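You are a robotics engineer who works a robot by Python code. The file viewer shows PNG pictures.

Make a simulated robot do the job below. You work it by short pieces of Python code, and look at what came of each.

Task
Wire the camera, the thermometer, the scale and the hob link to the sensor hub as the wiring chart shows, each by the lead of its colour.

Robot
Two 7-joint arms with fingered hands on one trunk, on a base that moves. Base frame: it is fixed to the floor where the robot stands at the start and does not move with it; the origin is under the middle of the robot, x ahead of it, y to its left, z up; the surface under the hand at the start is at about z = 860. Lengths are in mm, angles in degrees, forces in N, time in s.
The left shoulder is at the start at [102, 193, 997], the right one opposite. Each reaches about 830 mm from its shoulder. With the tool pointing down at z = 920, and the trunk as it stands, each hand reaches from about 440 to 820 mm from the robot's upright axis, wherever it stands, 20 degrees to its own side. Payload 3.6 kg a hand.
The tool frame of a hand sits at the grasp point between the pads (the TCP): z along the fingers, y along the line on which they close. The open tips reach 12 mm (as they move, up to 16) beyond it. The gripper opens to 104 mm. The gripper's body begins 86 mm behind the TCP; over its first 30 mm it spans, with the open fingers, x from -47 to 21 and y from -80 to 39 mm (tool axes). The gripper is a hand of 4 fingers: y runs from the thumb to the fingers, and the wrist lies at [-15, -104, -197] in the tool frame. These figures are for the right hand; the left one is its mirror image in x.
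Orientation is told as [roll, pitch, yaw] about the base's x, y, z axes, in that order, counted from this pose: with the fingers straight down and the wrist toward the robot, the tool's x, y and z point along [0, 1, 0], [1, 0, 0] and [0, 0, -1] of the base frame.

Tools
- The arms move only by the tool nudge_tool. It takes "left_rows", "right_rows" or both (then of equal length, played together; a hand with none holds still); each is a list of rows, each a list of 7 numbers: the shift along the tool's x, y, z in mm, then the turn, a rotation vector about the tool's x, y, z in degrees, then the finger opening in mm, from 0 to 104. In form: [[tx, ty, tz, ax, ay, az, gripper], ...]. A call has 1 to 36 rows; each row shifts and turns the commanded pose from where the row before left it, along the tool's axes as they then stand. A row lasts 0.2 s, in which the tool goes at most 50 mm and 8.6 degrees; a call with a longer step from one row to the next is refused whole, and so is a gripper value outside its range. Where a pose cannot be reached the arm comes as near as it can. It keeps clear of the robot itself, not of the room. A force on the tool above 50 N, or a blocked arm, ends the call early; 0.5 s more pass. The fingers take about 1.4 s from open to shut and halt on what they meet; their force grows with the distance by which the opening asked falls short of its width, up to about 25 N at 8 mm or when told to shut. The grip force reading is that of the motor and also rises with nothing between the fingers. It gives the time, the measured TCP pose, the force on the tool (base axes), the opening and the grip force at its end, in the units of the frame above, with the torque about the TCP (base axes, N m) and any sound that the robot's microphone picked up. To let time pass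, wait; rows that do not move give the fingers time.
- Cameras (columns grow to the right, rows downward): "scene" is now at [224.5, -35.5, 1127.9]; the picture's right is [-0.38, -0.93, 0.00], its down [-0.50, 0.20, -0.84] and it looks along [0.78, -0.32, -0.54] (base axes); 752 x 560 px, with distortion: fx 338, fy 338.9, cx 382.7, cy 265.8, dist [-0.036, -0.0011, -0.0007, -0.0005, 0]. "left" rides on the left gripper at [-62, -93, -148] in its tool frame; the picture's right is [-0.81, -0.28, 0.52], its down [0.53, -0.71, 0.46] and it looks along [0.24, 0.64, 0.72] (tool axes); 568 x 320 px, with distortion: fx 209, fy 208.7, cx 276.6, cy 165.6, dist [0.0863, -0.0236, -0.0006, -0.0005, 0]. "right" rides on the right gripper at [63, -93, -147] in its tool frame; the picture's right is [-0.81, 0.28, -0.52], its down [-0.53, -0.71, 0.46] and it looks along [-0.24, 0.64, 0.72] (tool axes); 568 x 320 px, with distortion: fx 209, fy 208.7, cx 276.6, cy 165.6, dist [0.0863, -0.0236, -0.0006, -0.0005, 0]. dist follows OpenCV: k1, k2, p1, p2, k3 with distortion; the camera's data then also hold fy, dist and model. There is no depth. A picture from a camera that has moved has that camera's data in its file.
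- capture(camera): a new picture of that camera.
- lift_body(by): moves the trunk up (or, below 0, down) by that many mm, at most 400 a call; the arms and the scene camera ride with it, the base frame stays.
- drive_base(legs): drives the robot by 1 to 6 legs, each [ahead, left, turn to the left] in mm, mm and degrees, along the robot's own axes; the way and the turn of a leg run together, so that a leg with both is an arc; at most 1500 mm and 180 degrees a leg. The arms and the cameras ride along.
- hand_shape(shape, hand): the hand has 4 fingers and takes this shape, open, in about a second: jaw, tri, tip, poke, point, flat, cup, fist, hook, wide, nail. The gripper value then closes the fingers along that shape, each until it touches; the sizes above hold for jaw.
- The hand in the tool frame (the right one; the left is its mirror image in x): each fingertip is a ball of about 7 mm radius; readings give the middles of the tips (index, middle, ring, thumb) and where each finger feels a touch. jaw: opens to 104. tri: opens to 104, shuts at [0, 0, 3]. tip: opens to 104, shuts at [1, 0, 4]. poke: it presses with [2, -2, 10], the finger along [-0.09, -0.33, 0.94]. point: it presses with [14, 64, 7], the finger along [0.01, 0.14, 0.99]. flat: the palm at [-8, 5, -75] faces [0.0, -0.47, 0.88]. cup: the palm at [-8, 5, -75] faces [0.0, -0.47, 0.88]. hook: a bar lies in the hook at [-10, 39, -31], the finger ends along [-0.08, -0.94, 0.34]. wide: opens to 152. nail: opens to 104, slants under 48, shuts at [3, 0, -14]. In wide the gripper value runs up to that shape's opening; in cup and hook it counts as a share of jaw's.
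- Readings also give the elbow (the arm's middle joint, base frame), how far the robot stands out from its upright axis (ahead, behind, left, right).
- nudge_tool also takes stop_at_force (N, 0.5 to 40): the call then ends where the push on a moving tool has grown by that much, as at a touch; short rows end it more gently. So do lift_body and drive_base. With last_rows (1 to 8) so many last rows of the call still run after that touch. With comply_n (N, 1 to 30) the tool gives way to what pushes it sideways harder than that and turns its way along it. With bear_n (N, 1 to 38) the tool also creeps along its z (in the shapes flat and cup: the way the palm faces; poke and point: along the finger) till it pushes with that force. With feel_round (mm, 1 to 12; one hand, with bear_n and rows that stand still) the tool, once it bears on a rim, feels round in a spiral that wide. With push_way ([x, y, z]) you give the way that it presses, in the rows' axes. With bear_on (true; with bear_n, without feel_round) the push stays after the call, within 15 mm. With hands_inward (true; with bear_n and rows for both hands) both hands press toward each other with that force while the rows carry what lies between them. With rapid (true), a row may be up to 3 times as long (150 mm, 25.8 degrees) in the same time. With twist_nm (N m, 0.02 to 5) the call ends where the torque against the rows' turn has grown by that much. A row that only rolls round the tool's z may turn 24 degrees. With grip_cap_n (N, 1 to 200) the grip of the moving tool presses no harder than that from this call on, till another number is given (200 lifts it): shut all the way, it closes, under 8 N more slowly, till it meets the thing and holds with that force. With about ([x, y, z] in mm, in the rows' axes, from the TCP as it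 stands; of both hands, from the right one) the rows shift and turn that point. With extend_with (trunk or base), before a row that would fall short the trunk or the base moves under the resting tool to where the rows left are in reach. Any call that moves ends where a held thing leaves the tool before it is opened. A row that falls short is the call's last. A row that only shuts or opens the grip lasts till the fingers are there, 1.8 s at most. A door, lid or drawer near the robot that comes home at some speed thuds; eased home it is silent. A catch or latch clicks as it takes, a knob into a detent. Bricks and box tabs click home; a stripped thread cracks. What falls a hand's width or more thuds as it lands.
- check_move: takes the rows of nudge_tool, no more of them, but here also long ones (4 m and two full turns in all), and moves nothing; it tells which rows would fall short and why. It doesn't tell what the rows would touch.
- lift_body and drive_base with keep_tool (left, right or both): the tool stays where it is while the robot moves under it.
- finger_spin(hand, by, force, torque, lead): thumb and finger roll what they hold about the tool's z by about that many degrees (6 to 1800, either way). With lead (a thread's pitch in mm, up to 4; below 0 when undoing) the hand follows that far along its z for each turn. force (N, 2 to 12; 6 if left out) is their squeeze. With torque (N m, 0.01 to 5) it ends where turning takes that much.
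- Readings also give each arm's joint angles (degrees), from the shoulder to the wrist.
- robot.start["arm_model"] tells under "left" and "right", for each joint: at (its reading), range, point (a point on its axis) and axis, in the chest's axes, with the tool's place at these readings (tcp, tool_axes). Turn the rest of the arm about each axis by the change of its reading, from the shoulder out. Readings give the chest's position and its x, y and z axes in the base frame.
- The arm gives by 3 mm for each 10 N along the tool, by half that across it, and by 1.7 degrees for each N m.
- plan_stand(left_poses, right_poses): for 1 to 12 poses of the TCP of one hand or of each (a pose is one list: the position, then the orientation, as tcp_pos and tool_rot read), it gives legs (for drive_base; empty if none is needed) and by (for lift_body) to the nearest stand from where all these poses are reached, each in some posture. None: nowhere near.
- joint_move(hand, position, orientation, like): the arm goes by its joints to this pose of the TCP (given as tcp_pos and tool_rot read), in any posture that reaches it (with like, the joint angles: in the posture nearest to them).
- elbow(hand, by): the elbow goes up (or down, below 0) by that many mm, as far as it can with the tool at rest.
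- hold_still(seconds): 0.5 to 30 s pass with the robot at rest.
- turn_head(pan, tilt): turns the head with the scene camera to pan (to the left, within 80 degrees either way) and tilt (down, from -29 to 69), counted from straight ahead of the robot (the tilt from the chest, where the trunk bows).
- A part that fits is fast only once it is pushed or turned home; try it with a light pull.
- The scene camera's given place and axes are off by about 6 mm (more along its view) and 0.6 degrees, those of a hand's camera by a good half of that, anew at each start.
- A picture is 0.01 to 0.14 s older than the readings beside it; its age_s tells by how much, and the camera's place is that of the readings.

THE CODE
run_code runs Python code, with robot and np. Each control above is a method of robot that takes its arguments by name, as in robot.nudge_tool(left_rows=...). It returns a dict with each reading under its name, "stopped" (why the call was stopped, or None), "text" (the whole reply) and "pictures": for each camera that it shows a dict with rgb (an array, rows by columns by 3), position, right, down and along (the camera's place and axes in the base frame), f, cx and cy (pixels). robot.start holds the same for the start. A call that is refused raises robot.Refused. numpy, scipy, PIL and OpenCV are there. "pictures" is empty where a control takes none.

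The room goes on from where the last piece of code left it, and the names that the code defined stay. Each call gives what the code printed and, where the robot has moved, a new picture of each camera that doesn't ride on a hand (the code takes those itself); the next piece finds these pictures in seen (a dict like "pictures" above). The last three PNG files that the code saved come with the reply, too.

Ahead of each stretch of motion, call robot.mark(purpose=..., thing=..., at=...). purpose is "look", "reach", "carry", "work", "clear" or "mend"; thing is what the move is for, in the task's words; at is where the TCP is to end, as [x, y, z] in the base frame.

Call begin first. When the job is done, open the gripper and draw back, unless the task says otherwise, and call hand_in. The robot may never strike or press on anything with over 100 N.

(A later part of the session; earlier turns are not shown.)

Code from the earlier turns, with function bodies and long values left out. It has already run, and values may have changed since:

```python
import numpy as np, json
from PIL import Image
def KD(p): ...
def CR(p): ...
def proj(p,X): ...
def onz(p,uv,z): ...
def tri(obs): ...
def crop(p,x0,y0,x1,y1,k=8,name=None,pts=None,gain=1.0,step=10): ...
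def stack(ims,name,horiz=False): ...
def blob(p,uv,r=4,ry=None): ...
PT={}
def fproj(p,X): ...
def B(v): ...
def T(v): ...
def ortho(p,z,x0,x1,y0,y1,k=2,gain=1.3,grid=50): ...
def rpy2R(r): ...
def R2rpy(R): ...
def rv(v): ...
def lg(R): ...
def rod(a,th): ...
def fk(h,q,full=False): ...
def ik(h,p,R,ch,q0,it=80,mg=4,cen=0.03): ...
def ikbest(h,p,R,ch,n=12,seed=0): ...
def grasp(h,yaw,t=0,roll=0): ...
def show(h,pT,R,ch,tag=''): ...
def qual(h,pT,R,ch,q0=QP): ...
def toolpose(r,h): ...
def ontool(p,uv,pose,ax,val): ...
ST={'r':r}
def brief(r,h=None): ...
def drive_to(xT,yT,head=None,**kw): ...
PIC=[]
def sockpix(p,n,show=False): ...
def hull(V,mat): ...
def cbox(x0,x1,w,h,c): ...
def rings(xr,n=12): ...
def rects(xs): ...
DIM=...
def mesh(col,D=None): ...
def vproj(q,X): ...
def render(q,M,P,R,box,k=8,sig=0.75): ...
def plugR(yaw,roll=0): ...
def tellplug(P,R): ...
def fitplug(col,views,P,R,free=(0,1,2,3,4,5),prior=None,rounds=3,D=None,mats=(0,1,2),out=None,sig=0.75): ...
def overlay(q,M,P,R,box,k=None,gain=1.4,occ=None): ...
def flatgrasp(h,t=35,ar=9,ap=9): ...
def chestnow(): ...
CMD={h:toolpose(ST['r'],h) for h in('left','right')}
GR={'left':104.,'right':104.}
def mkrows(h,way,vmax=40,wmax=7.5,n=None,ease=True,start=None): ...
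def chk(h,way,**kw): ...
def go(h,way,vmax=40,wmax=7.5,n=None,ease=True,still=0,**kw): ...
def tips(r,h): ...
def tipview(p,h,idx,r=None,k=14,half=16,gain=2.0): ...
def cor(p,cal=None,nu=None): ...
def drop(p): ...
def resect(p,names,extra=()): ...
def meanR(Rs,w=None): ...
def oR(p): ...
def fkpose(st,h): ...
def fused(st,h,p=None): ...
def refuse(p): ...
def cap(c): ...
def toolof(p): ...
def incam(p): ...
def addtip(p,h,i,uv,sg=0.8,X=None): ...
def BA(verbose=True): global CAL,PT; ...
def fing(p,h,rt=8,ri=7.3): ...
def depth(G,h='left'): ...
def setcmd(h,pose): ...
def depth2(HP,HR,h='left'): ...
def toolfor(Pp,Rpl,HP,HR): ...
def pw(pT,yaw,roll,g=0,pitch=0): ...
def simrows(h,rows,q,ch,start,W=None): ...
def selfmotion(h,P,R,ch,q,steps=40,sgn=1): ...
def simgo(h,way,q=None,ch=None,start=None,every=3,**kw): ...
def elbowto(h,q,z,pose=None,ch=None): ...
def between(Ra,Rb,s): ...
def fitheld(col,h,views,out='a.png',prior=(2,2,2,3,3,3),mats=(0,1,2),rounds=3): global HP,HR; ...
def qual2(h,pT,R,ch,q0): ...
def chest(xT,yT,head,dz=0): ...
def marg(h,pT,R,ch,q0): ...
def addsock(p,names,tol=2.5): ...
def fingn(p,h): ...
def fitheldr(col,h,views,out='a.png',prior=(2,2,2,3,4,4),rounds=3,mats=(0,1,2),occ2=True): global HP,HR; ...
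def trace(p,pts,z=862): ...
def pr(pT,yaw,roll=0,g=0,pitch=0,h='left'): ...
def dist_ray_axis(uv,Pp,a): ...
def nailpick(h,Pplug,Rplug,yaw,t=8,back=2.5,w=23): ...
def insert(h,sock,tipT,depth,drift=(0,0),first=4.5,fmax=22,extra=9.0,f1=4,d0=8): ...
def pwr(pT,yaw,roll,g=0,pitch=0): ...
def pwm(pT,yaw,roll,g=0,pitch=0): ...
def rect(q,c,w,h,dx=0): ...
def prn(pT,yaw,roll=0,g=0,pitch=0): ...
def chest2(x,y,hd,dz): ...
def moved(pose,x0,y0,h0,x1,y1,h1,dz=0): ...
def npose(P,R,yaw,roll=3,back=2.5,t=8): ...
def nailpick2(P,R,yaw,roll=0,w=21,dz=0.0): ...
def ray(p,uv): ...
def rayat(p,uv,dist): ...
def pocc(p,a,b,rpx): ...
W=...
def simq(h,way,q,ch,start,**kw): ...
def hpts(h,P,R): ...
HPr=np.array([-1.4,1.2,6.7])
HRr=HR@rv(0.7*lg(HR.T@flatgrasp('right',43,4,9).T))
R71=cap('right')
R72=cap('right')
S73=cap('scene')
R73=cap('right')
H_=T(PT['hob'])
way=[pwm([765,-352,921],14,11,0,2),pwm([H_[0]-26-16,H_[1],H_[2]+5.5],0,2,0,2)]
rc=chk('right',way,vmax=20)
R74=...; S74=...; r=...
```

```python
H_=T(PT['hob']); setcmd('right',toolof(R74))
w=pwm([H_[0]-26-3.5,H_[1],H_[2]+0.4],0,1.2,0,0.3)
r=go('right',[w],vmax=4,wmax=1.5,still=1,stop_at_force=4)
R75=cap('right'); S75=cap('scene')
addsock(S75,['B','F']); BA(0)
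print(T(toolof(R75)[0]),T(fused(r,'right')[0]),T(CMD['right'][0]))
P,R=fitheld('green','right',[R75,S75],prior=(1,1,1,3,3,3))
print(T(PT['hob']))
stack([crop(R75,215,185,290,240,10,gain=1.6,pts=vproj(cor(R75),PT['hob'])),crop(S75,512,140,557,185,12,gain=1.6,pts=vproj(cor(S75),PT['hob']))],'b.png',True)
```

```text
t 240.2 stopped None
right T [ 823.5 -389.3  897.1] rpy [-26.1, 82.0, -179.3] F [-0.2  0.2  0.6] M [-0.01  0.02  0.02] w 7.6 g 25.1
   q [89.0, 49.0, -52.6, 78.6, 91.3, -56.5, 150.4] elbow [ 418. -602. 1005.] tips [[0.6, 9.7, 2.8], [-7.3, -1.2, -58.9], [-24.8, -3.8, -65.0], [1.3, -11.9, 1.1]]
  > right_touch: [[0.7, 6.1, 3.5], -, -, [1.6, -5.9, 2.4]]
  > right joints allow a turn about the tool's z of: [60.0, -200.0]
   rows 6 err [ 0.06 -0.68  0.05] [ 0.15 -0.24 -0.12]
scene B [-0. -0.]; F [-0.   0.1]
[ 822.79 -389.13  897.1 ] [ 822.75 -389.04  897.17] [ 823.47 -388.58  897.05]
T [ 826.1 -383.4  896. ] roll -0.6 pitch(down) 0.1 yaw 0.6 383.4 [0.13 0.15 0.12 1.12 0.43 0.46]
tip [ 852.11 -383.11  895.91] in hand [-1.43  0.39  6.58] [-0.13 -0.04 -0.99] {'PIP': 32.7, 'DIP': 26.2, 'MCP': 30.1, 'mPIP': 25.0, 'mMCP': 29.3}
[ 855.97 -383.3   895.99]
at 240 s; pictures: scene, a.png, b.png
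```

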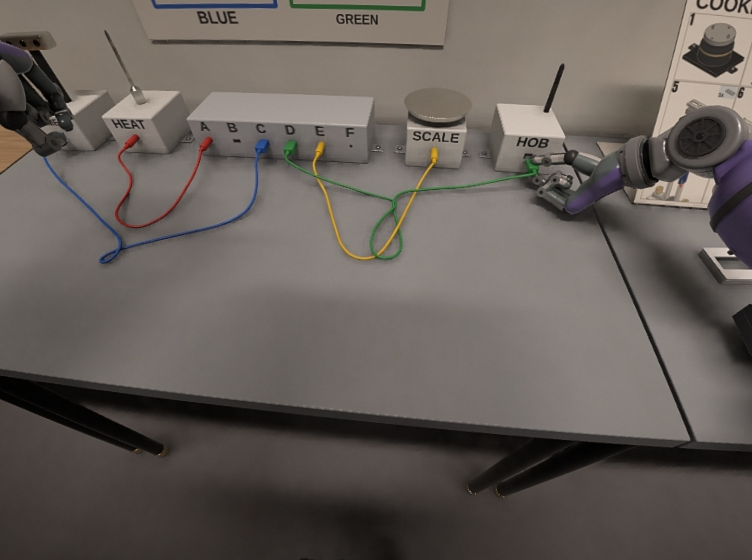

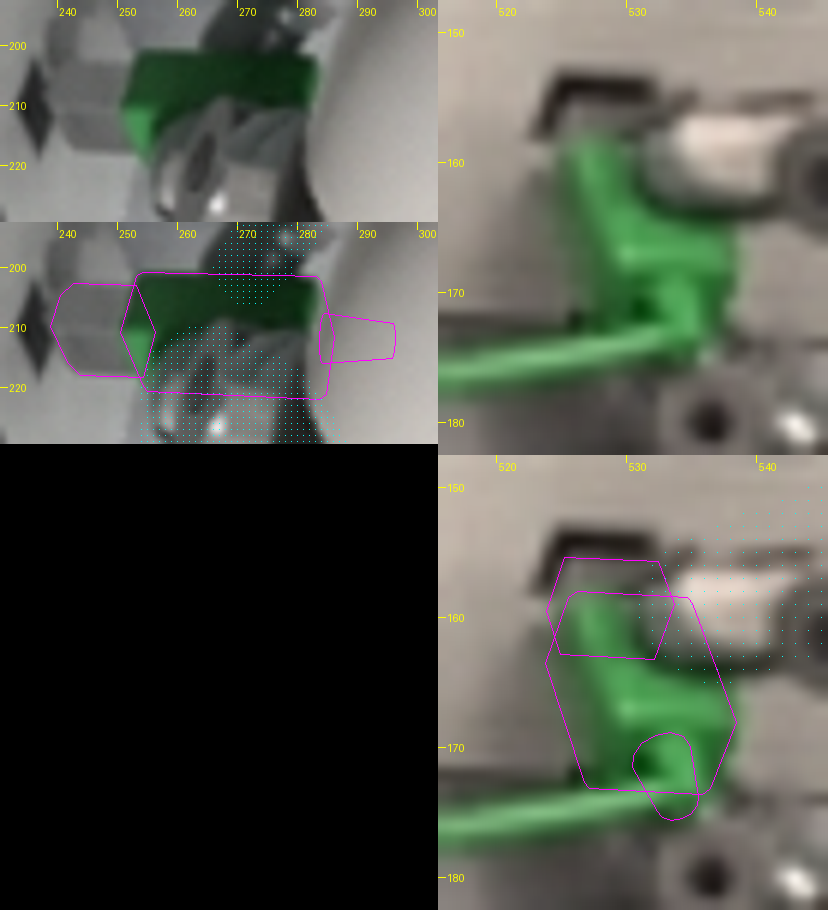

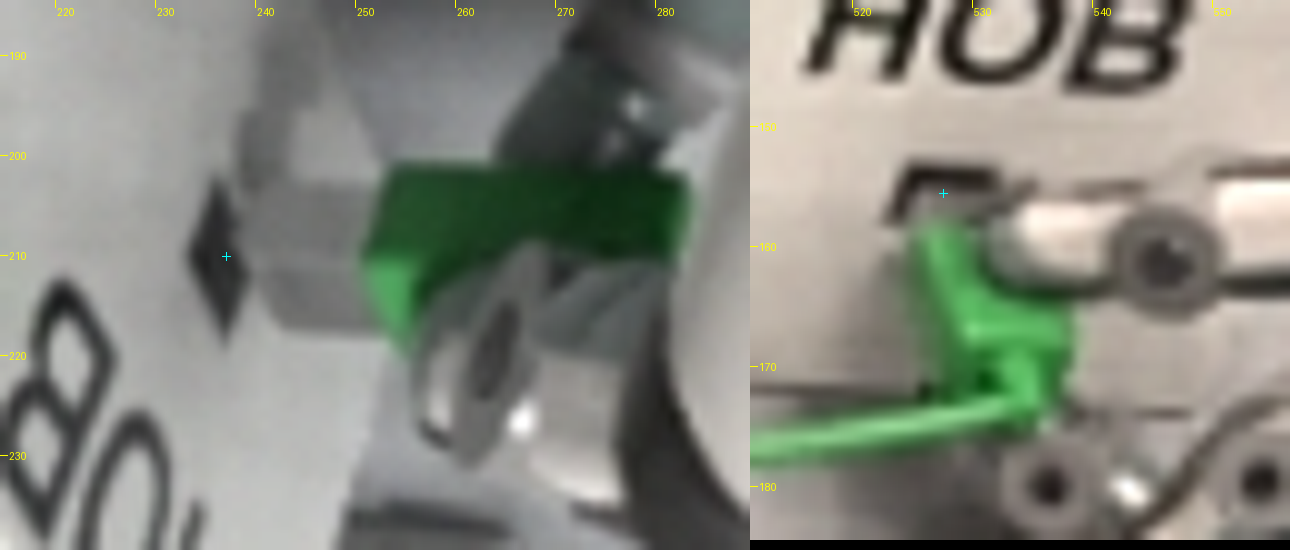

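```python
setcmd('right',toolof(R75))
robot.mark(purpose='work',thing='green lead into the hob link',at=(CMD['right'][0]+B([17,0,0])).tolist())
r=insert('right','hob',np.array([851.7,-383.1,895.7]),12,drift=(1.6,0.4),first=5.5,fmax=17,extra=6.5,f1=9,d0=8.5)
R76=cap('right'); S76=cap('scene')
print(T(toolof(R76)[0]))
stack([crop(R76,215,185,290,240,10,gain=1.6,pts=vproj(cor(R76),PT['hob'])),crop(S76,512,140,557,185,12,gain=1.6,pts=vproj(cor(S76),PT['hob']))],'b.png',True)
```

```text
t 241.8 stopped None
right T [ 832.5 -390.2  895.8] rpy [-25.7, 82.0, -178.9] F [-2.3 -0.4 -0.1] M [ 0.02 -0.02  0.02] w 7.6 g 25.6
   q [90.1, 47.1, -52.5, 75.1, 91.5, -57.4, 148.6] elbow [ 425. -595. 1004.] tips [[0.9, 8.9, 3.3], [-7.3, -1.2, -58.9], [-24.8, -3.8, -65.0], [0.2, -10.9, 1.9]]
  > right_touch: [[0.5, 6.6, 2.4], -, -, [0.8, -5.7, 3.1]]
  > right joints allow a turn about the tool's z of: [60.0, -190.0]
   rows 6 err [-0.04 -0.84 -1.59] [-0.03 -0.08 -0.07]
t 243.6 stopped None
right T [ 840.4 -390.4  896.1] rpy [-26.1, 81.7, -179.0] F [-13.   -1.2  -0.2] M [0.02 0.04 0.01] w 7.4 g 25.3
   q [91.2, 45.1, -52.4, 71.5, 91.7, -58.5, 146.7] elbow [ 433. -582. 1007.] tips [[1.7, 10.0, 4.5], [-7.3, -1.2, -58.9], [-24.8, -3.8, -65.0], [-0.8, -9.7, 2.5]]
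  > right_touch: [[0.5, 6.7, 3.0], -, -, [-0.3, -4.8, 1.7]]
  > right joints allow a turn about the tool's z of: [50.0, -180.0]
  > heard: snap
   rows 7 err [-5.19 -2.61 -1.69] [-0.09  0.22  0.22]
[ 840.56 -389.74  896.12]
at 244 s; pictures: scene, b.png
```

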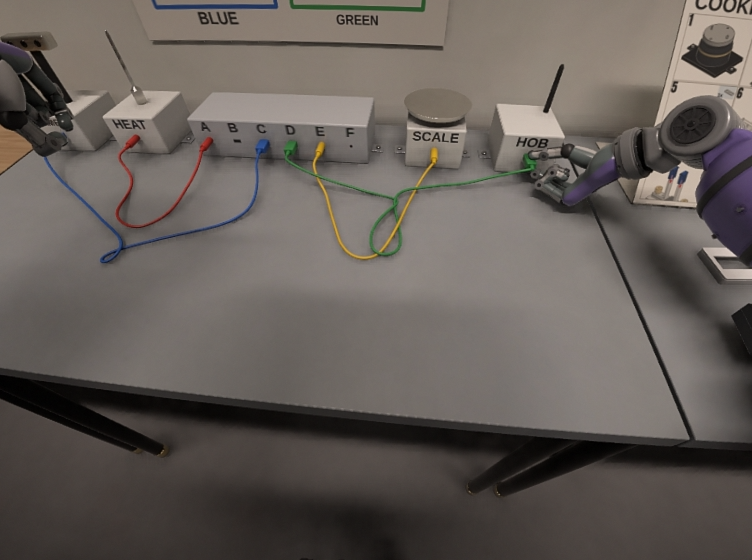

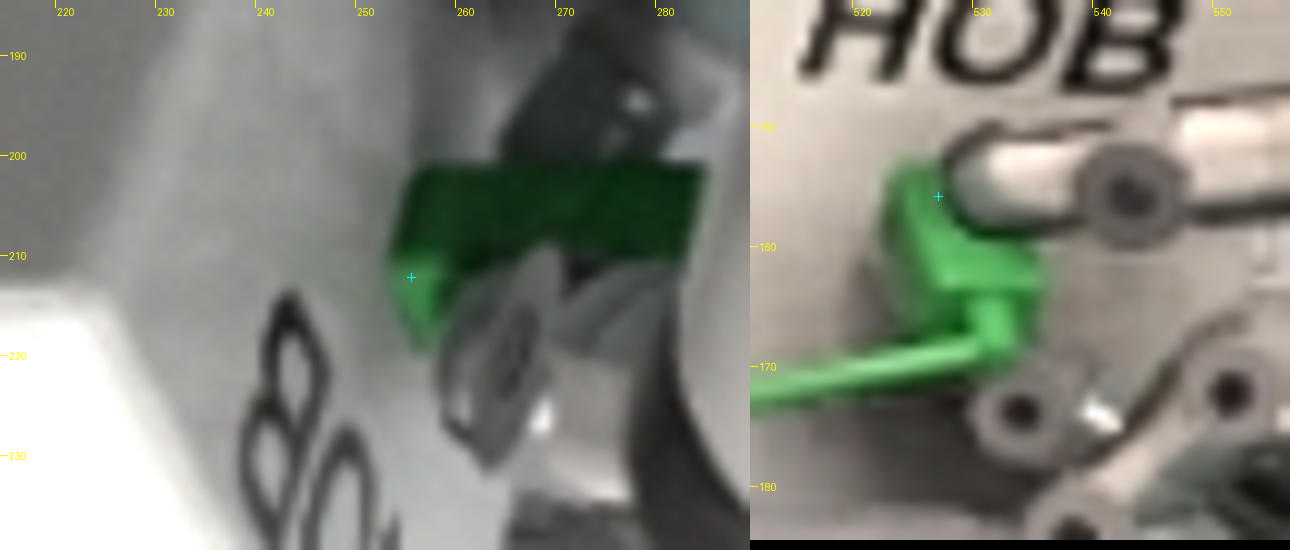

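```python
P0_,R0_=CMD['right']
robot.mark(purpose='work',thing='green lead in the hob link: light test pull',at=(P0_+B([-8.5,-1.5,0])).tolist())
r=go('right',[(P0_+B([-8.5,-1.5,-0.2]),R0_,0)],vmax=3,ease=False,still=2)
R77=cap('right'); crop(R77,215,185,290,240,10,'b.png',gain=1.6,pts=vproj(cor(R77),PT['hob']))
```

```text
t 244.6 stopped None
right T [ 839.  -390.   896.8] rpy [-25.7, 82.0, -178.8] F [ 2.6  2.  -0.7] M [-0.02 -0.01  0.01] w 7.4 g 24.8
   q [90.5, 46.0, -52.2, 73.4, 91.3, -57.7, 147.8] elbow [ 430. -592. 1007.] tips [[1.7, 10.0, 4.5], [-7.3, -1.2, -58.9], [-24.8, -3.8, -65.0], [1.4, -11.3, 1.9]]
  > left_mean force: [0.31, -0.01, -0.14]
  > right_mean force: [3.07, 0.67, -1.49]
  > right_touch: [[0.9, 5.3, 3.0], -, -, [0.8, -5.8, 3.0]]
  > right joints allow a turn about the tool's z of: [50.0, -180.0]
   rows 5 err [ 1.91 -0.78 -0.79] [-0.03 -0.08  0.03]
at 245 s; pictures: scene, b.png
```

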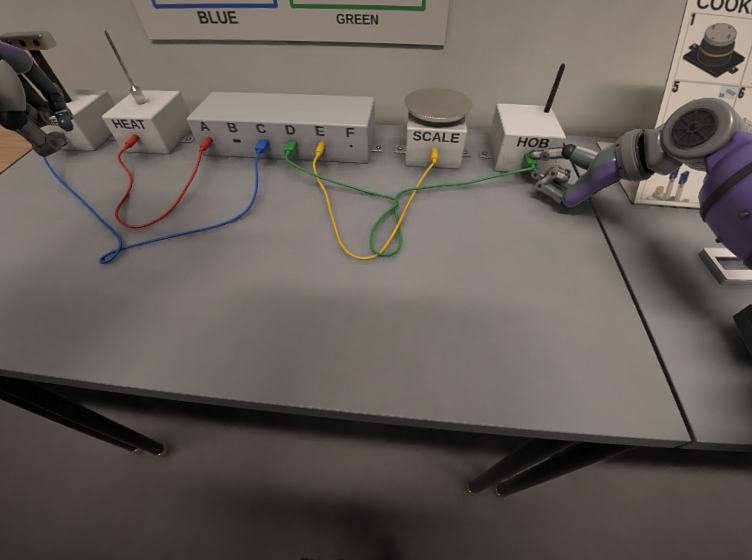

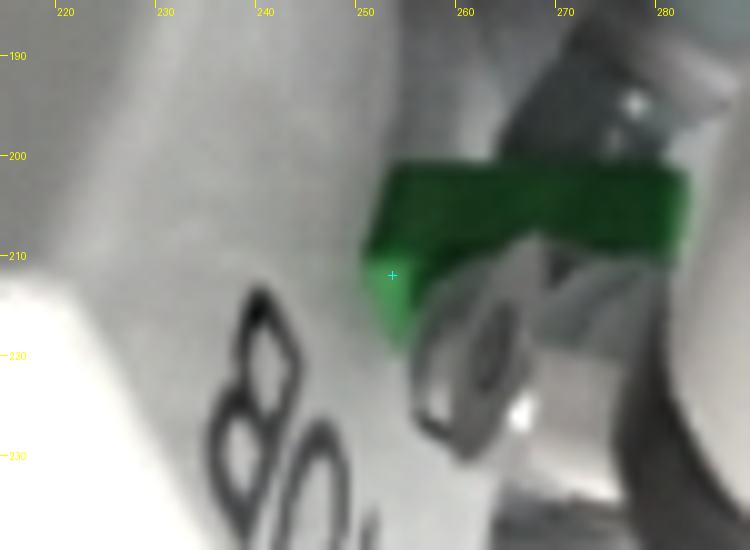

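```python
setcmd('right',toolof(R77)); P0_,R0_=CMD['right']
endp=pwm([640,-440,1030],20,35,80)
robot.mark(purpose='clear',thing='green lead in the hob link',at=endp[0].tolist())
r=robot.nudge_tool(right_rows=[[0,0,0,0,0,0,15]]); GR['right']=15; brief(r,'right')
setcmd('right',fused(r,'right')); P0_,R0_=CMD['right']
w12=[(P0_+B([-3,-12,1.2]),R0_,15),(P0_+B([-10,-26,3.5]),R0_,15)]
w34=[(P0_+B([-42,-42,34]),R0_,16),(P0_+B([-110,-50,85]),between(R0_,endp[1],.5),35),endp]
simgo('right',w12+w34,every=0)
r=go('right',w12,vmax=9,ease=False,stop_at_force=6)
if not r['stopped']:
    rowsR,endR,gR=mkrows('right',w34,vmax=34); n=len(rowsR)
    rowsL=[[0,0,0,0,0,0,float(25+(80-25)*(i+1)/n)] for i in range(n)]
    r=robot.nudge_tool(left_rows=rowsL,right_rows=rowsR); CMD['right']=endR; GR['right']=gR; GR['left']=80; brief(r)
S78=cap('scene'); R78=cap('right'); L78=cap('left')
Image.fromarray(R78['rgb']).resize((1136,640),Image.BICUBIC).save('a.png'); Image.fromarray(L78['rgb']).resize((1136,640),Image.BICUBIC).save('b.png')
crop(S78,30,90,580,280,3,'c.png',gain=1.2,step=50)
```

```text
t 245.9 stopped None
right T [ 837.5 -391.   896.7] rpy [-25.9, 82.1, -179.0] F [ 1.5  0.1 -0.5] M [0. 0. 0.] w 17.1 g 8.1
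   q [90.4, 46.2, -52.1, 73.4, 91.4, -57.8, 147.7] elbow [ 429. -589. 1004.] tips [[1.6, 11.9, 3.4], [-9.4, -3.9, -49.0], [-25.4, -6.8, -57.2], [0.9, -12.5, 1.7]]
  > left_mean force: [0.08, 0.06, 0.18]
  > right_mean force: [1.11, 0.4, -0.45]
  > right_touch: [[0.9, 5.9, 2.1], -, -, [1.3, -5.9, 2.6]]
  > right joints allow a turn about the tool's z of: [50.0, -180.0]
  min elbow z 1007 max err 0.0 0.0 min margin 21.0 end [102.  77. -47. 120.  90. -86. 149.]
t 247.3 stopped stopped in row 4 (right hand): the held thing left the tool; the commanded pose is now the measured one
right T [ 834.6 -404.7  898.2] rpy [-26.1, 82.0, -179.2] F [-0.  -0.2 -0.1] M [-0.02  0.   -0.01] w 13.7 g 0.1
   q [89.8, 47.6, -51.0, 73.3, 92.7, -58.6, 146.0] elbow [ 424. -596. 1009.] tips [[-0.5, 15.9, 3.9], [-8.8, -3.3, -50.1], [-24.9, -6.8, -56.1], [0.1, -15.4, 3.1]]
  > right joints allow a turn about the tool's z of: [50.0, -180.0]
  > stopped in row 4 (right hand): the held thing left the tool; the commanded pose is now the measured one
   rows 4 err [ 6.75 12.99 -1.17] [ 0.04 -0.01  0.07]
at 247 s; pictures: scene, a.png, b.png, c.png
```

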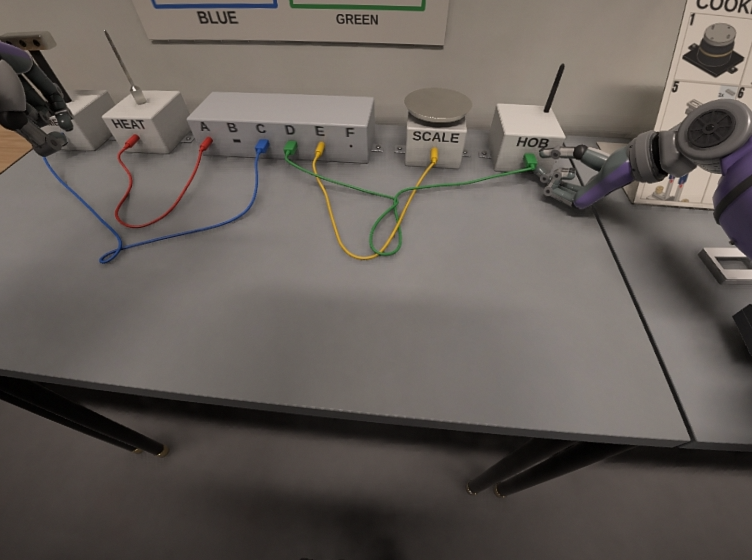

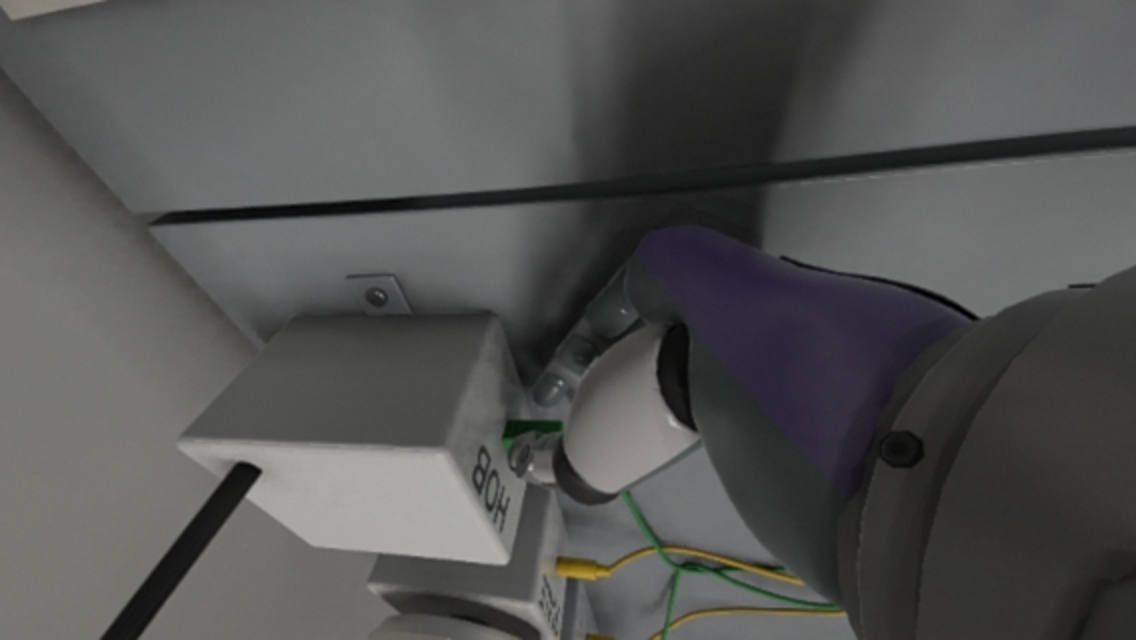

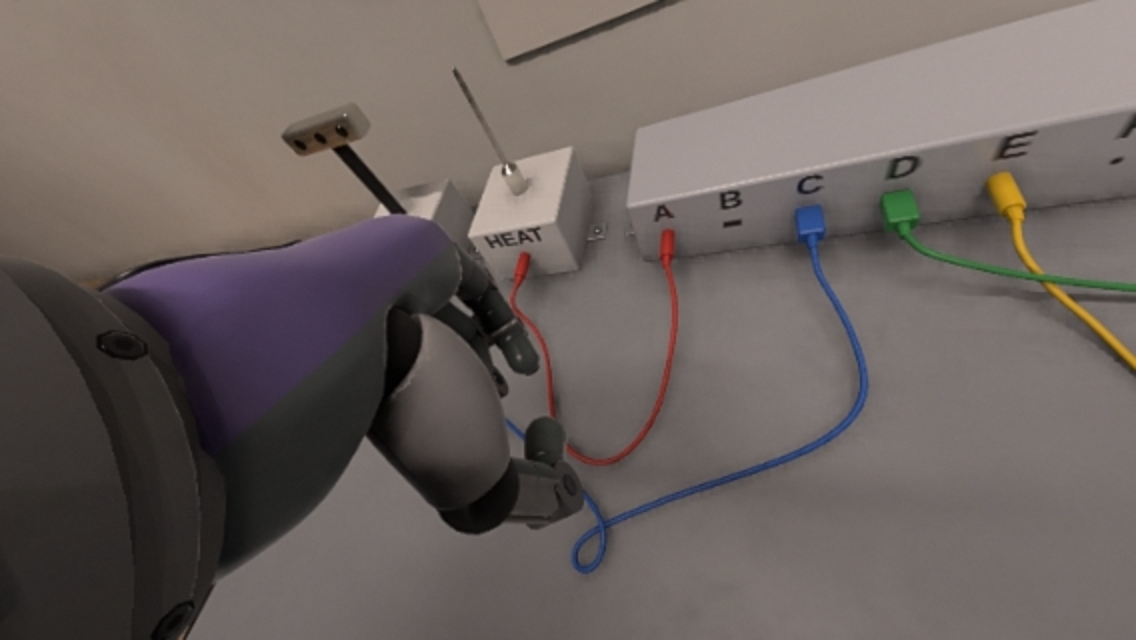

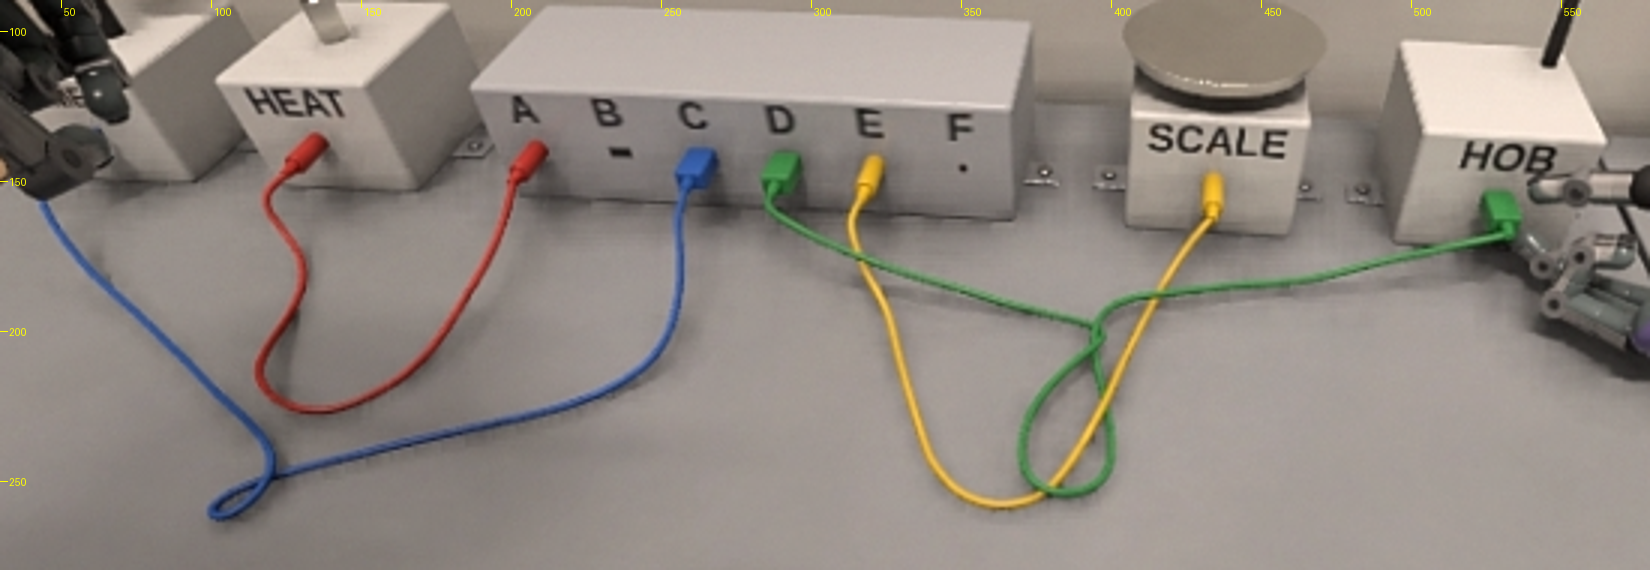

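```python
setcmd('right',fused(ST['r'],'right')); P1_,R1_=CMD['right']; GR['right']=15
w=[(P1_+B([-7,-13,2.5]),R1_,15),(P1_+B([-38,-28,32]),R1_,16),(P1_+B([-105,-36,83]),between(R1_,endp[1],.5),35),endp]
rowsR,endR,gR=mkrows('right',w,vmax=28); n=len(rowsR)
rowsL=[[0,0,0,0,0,0,float(25+(80-25)*(i+1)/n)] for i in range(n)]
rc=robot.check_move(left_rows=rowsL,right_rows=rowsR); print(rc['text'][:60])
robot.mark(purpose='clear',thing='green lead in the hob link',at=endp[0].tolist())
r=robot.nudge_tool(left_rows=rowsL,right_rows=rowsR); CMD['right']=endR; GR['right']=gR; GR['left']=80; brief(r)
S79=cap('scene'); R79=cap('right'); L79=cap('left')
Image.fromarray(R79['rgb']).resize((1136,640),Image.BICUBIC).save('a.png'); Image.fromarray(L79['rgb']).resize((1136,640),Image.BICUBIC).save('b.png')
crop(S79,20,90,580,280,3,'c.png',gain=1.2,step=50)
```

```text
every row is in reach
left fingertips at the last pose, as n
t 250.0 stopped None
left T [ 635.2  201.5 1019.1] rpy [-9.6, 0.5, 7.9] F [-0.2  0.2  1.4] M [-0.    0.01  0.  ] w 80.8 g 0.0
   q [145.5, 83.5, -96.2, 113.0, 72.9, -77.9, 60.7] elbow [ 269.  309. 1131.] tips [[-0.6, 47.2, 4.0], [9.1, -3.5, -46.7], [25.2, -7.1, -55.7], [0.0, -48.1, 2.5]]
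right T [ 635.8 -443.8 1032.4] rpy [33.9, 52.2, -102.2] F [ 0.1 -0.3  0.1] M [ 0.    0.   -0.01] w 80.1 g 0.1
   q [98.8, 76.7, -43.6, 120.4, 90.1, -86.0, 148.8] elbow [ 314. -679. 1097.] tips [[-0.1, 46.3, 4.0], [-8.5, -4.1, -46.9], [-24.9, -6.8, -56.1], [-0.2, -46.4, 3.0]]
  > left joints allow a turn about the tool's z of: [150.0, -140.0]
  > right joints allow a turn about the tool's z of: [40.0, -100.0]
at 250 s; pictures: scene, a.png, b.png, c.png
```

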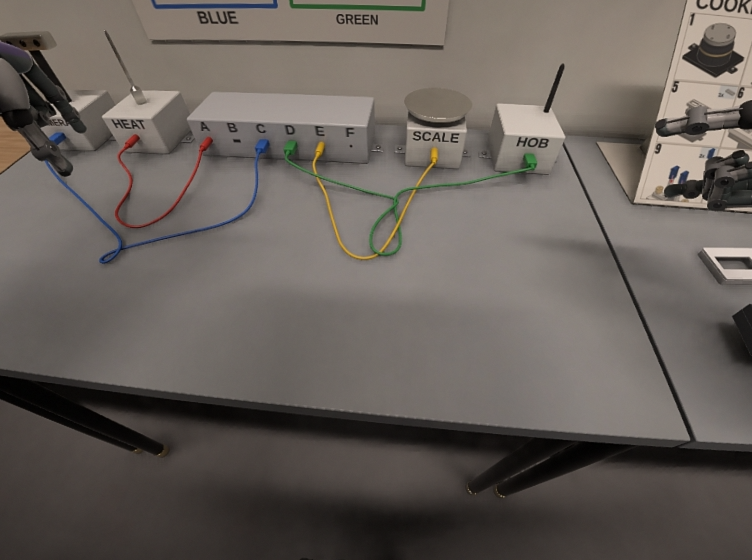

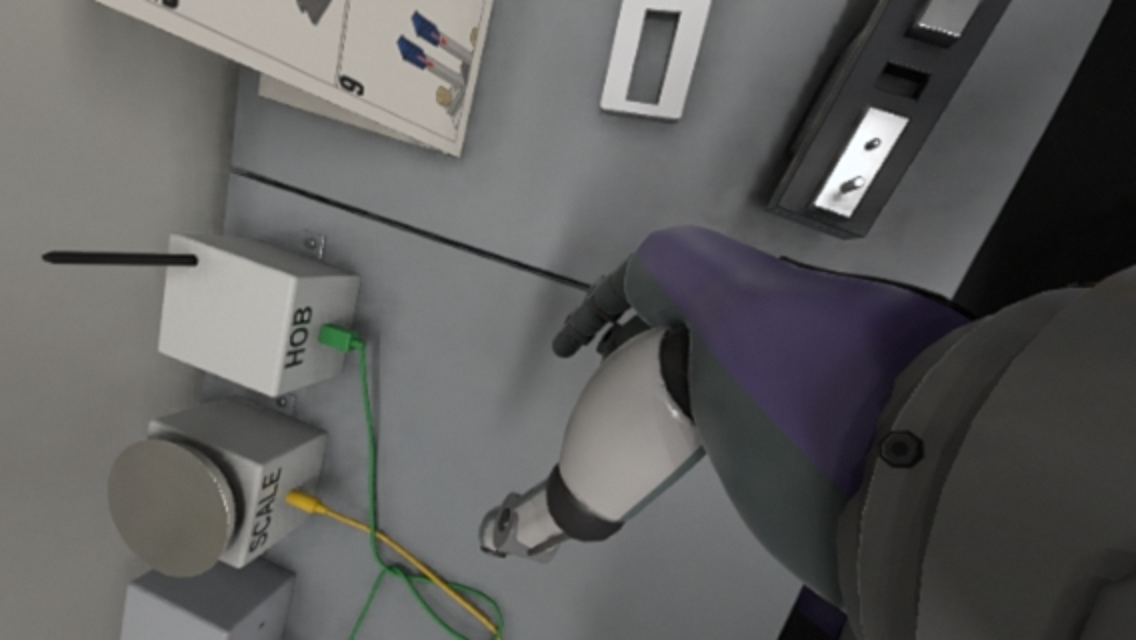

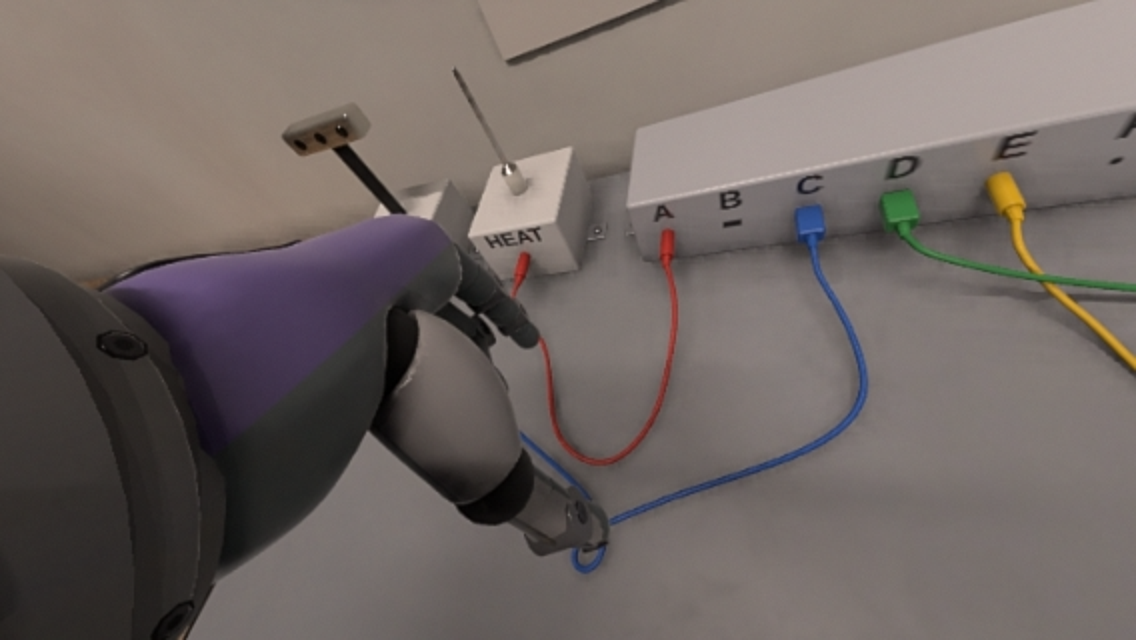

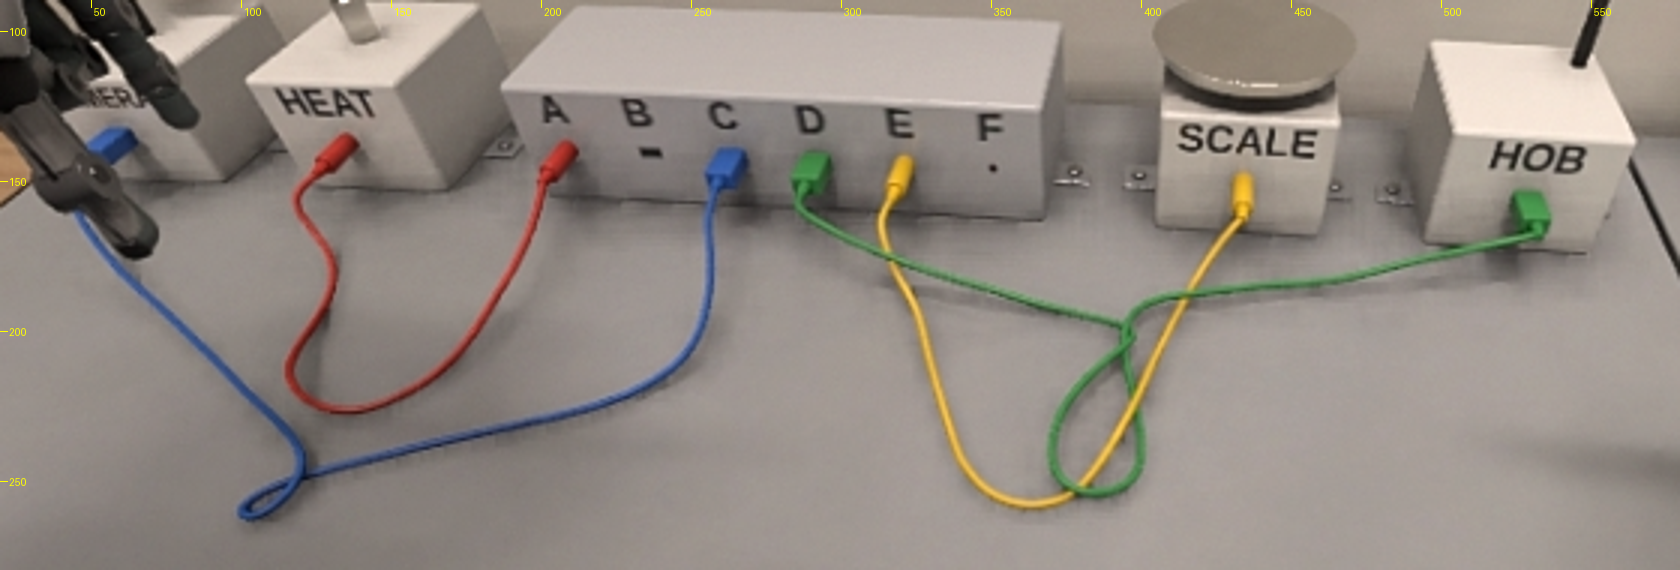

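```python
addsock(S79,['B','F']); addsock(L79,['B','F']); addsock(R79,['F']); BA(0)
ims=[]
for p,col,s in ((S79,'blue','cam'),(S79,'red','heat'),(S79,'red','A'),(S79,'blue','C'),(S79,'green','D'),(S79,'yellow','E'),(R79,'yellow','scale'),(R79,'green','hob')):
    P0=PT[s]-B([14,0,0]); u=vproj(cor(p),P0)[0]
    ims.append(overlay(cor(p),mesh(col,dict(DIM[col],tl=0.1)),P0,plugR(0),(int(u[0])-13,int(u[1])-13,int(u[0])+14,int(u[1])+14),k=8,gain=1.4))
stack(ims,'a.png',True)
sc=[p for p in PIC if p['cam']=='scene'][:4]
stack([Image.fromarray(robot.start['pictures']['scene']['rgb'])]+[Image.fromarray(p['rgb']) for p in sc[1:3]],'b.png',True)
```

```text
scene B [-0.1 -0. ]; F [-0.   0.1]
left B [-0.3 -0.6]; F: rejected [nan nan]
right
at 250 s; pictures: a.png
```

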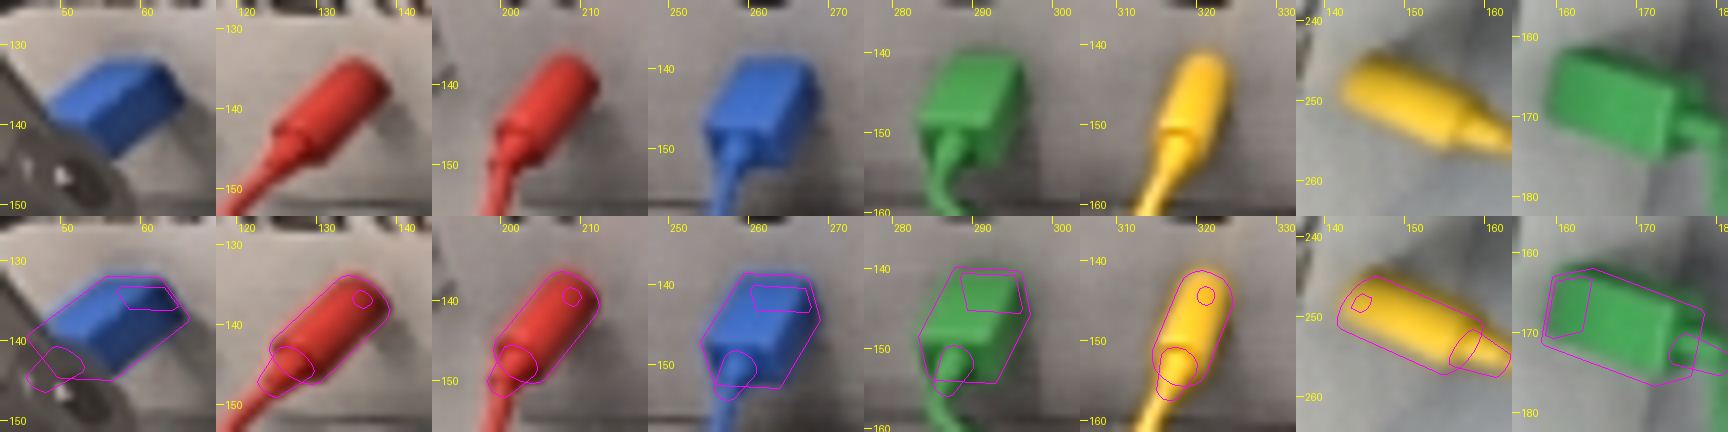

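```python
sc=[p for p in PIC if p['cam']=='scene']
print(len(sc),[ (i,p['st'].get('head pan, tilt')) for i,p in enumerate(sc[:8])])
ims=[Image.fromarray(robot.start['pictures']['scene']['rgb'])]+[Image.fromarray(p['rgb']) for p in sc[:3]]
W=Image.new('RGB',(1504,1120))
for i,im in enumerate(ims): W.paste(im,((i%2)*752,(i//2)*560))
W.save('chart.png')
```

```text
Traceback (most recent call last):
  File "code151", line 2, in <module>
    print(len(sc),[ (i,p['st'].get('head pan, tilt')) for i,p in enumerate(sc[:8])])
                       ~^^^^^^
KeyError: 'st'
at 250 s; pictures: none, as the robot has not moved
```

```python
sc=[p for p in PIC if p['cam']=='scene']
best=sorted(sc,key=lambda p:-p['along'][2])[:3]
ims=[Image.fromarray(robot.start['pictures']['scene']['rgb'])]+[Image.fromarray(p['rgb']) for p in best]
W=Image.new('RGB',(1504,1120))
for i,im in enumerate(ims): W.paste(im,((i%2)*752,(i//2)*560))
W.save('chart.png')
```

```text
at 250 s; pictures: chart.png
```

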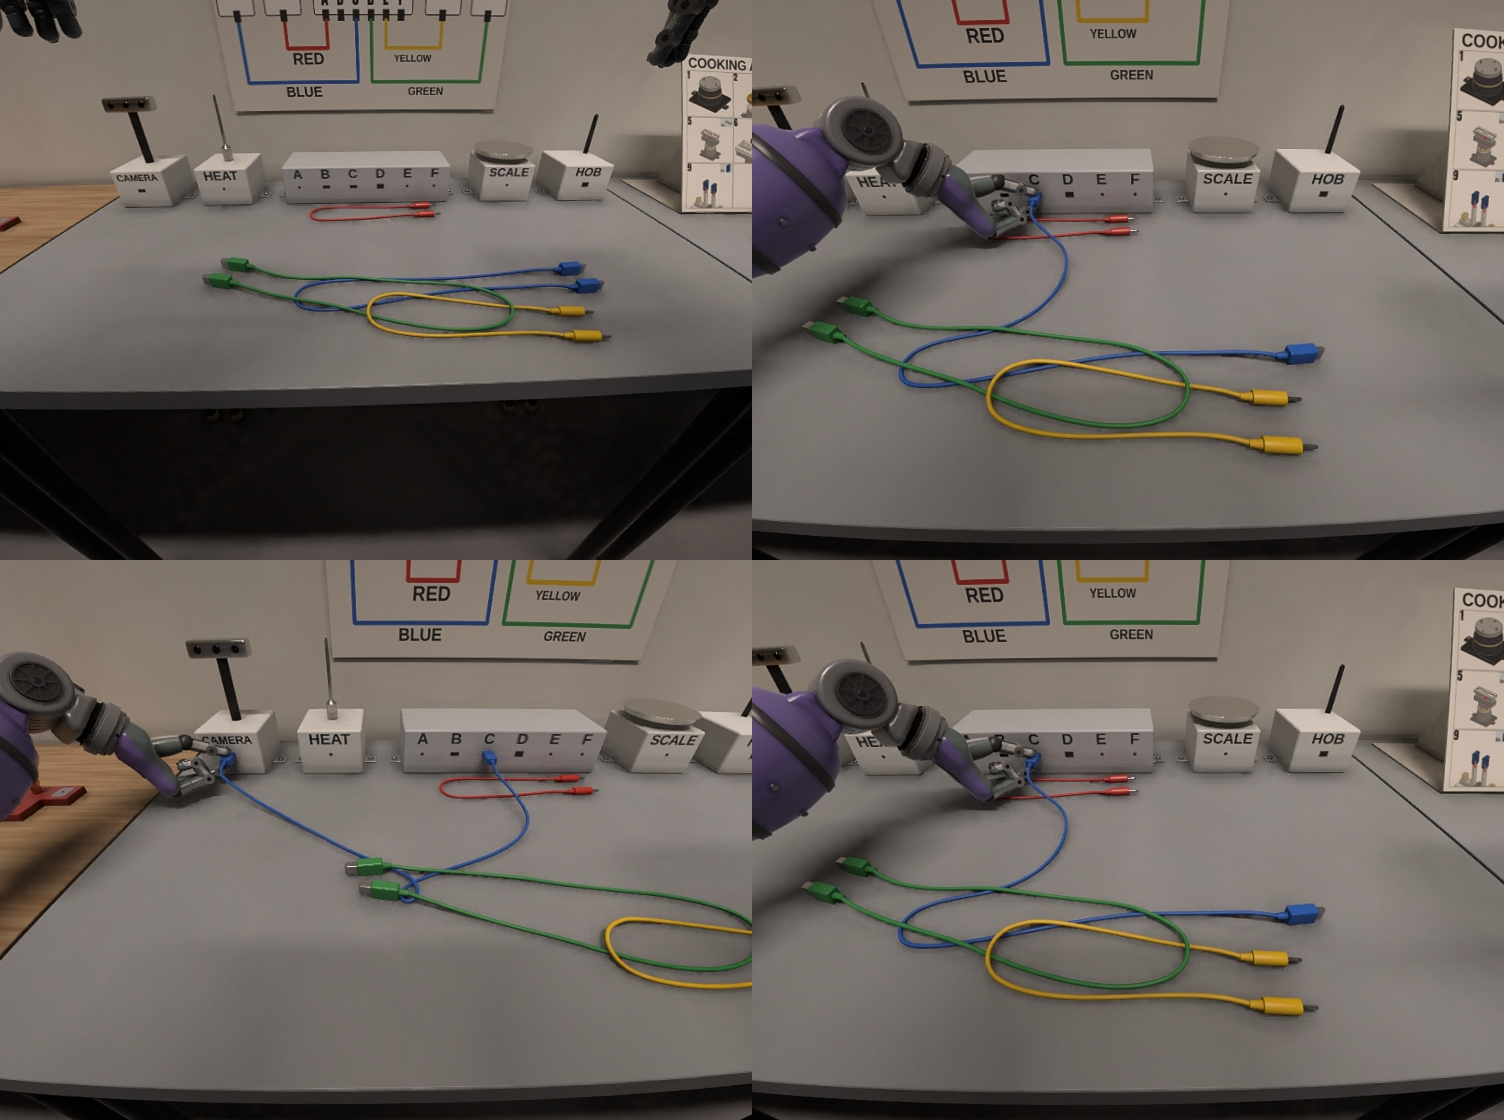

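Request:
hand_in()

```text
Handed in.
```

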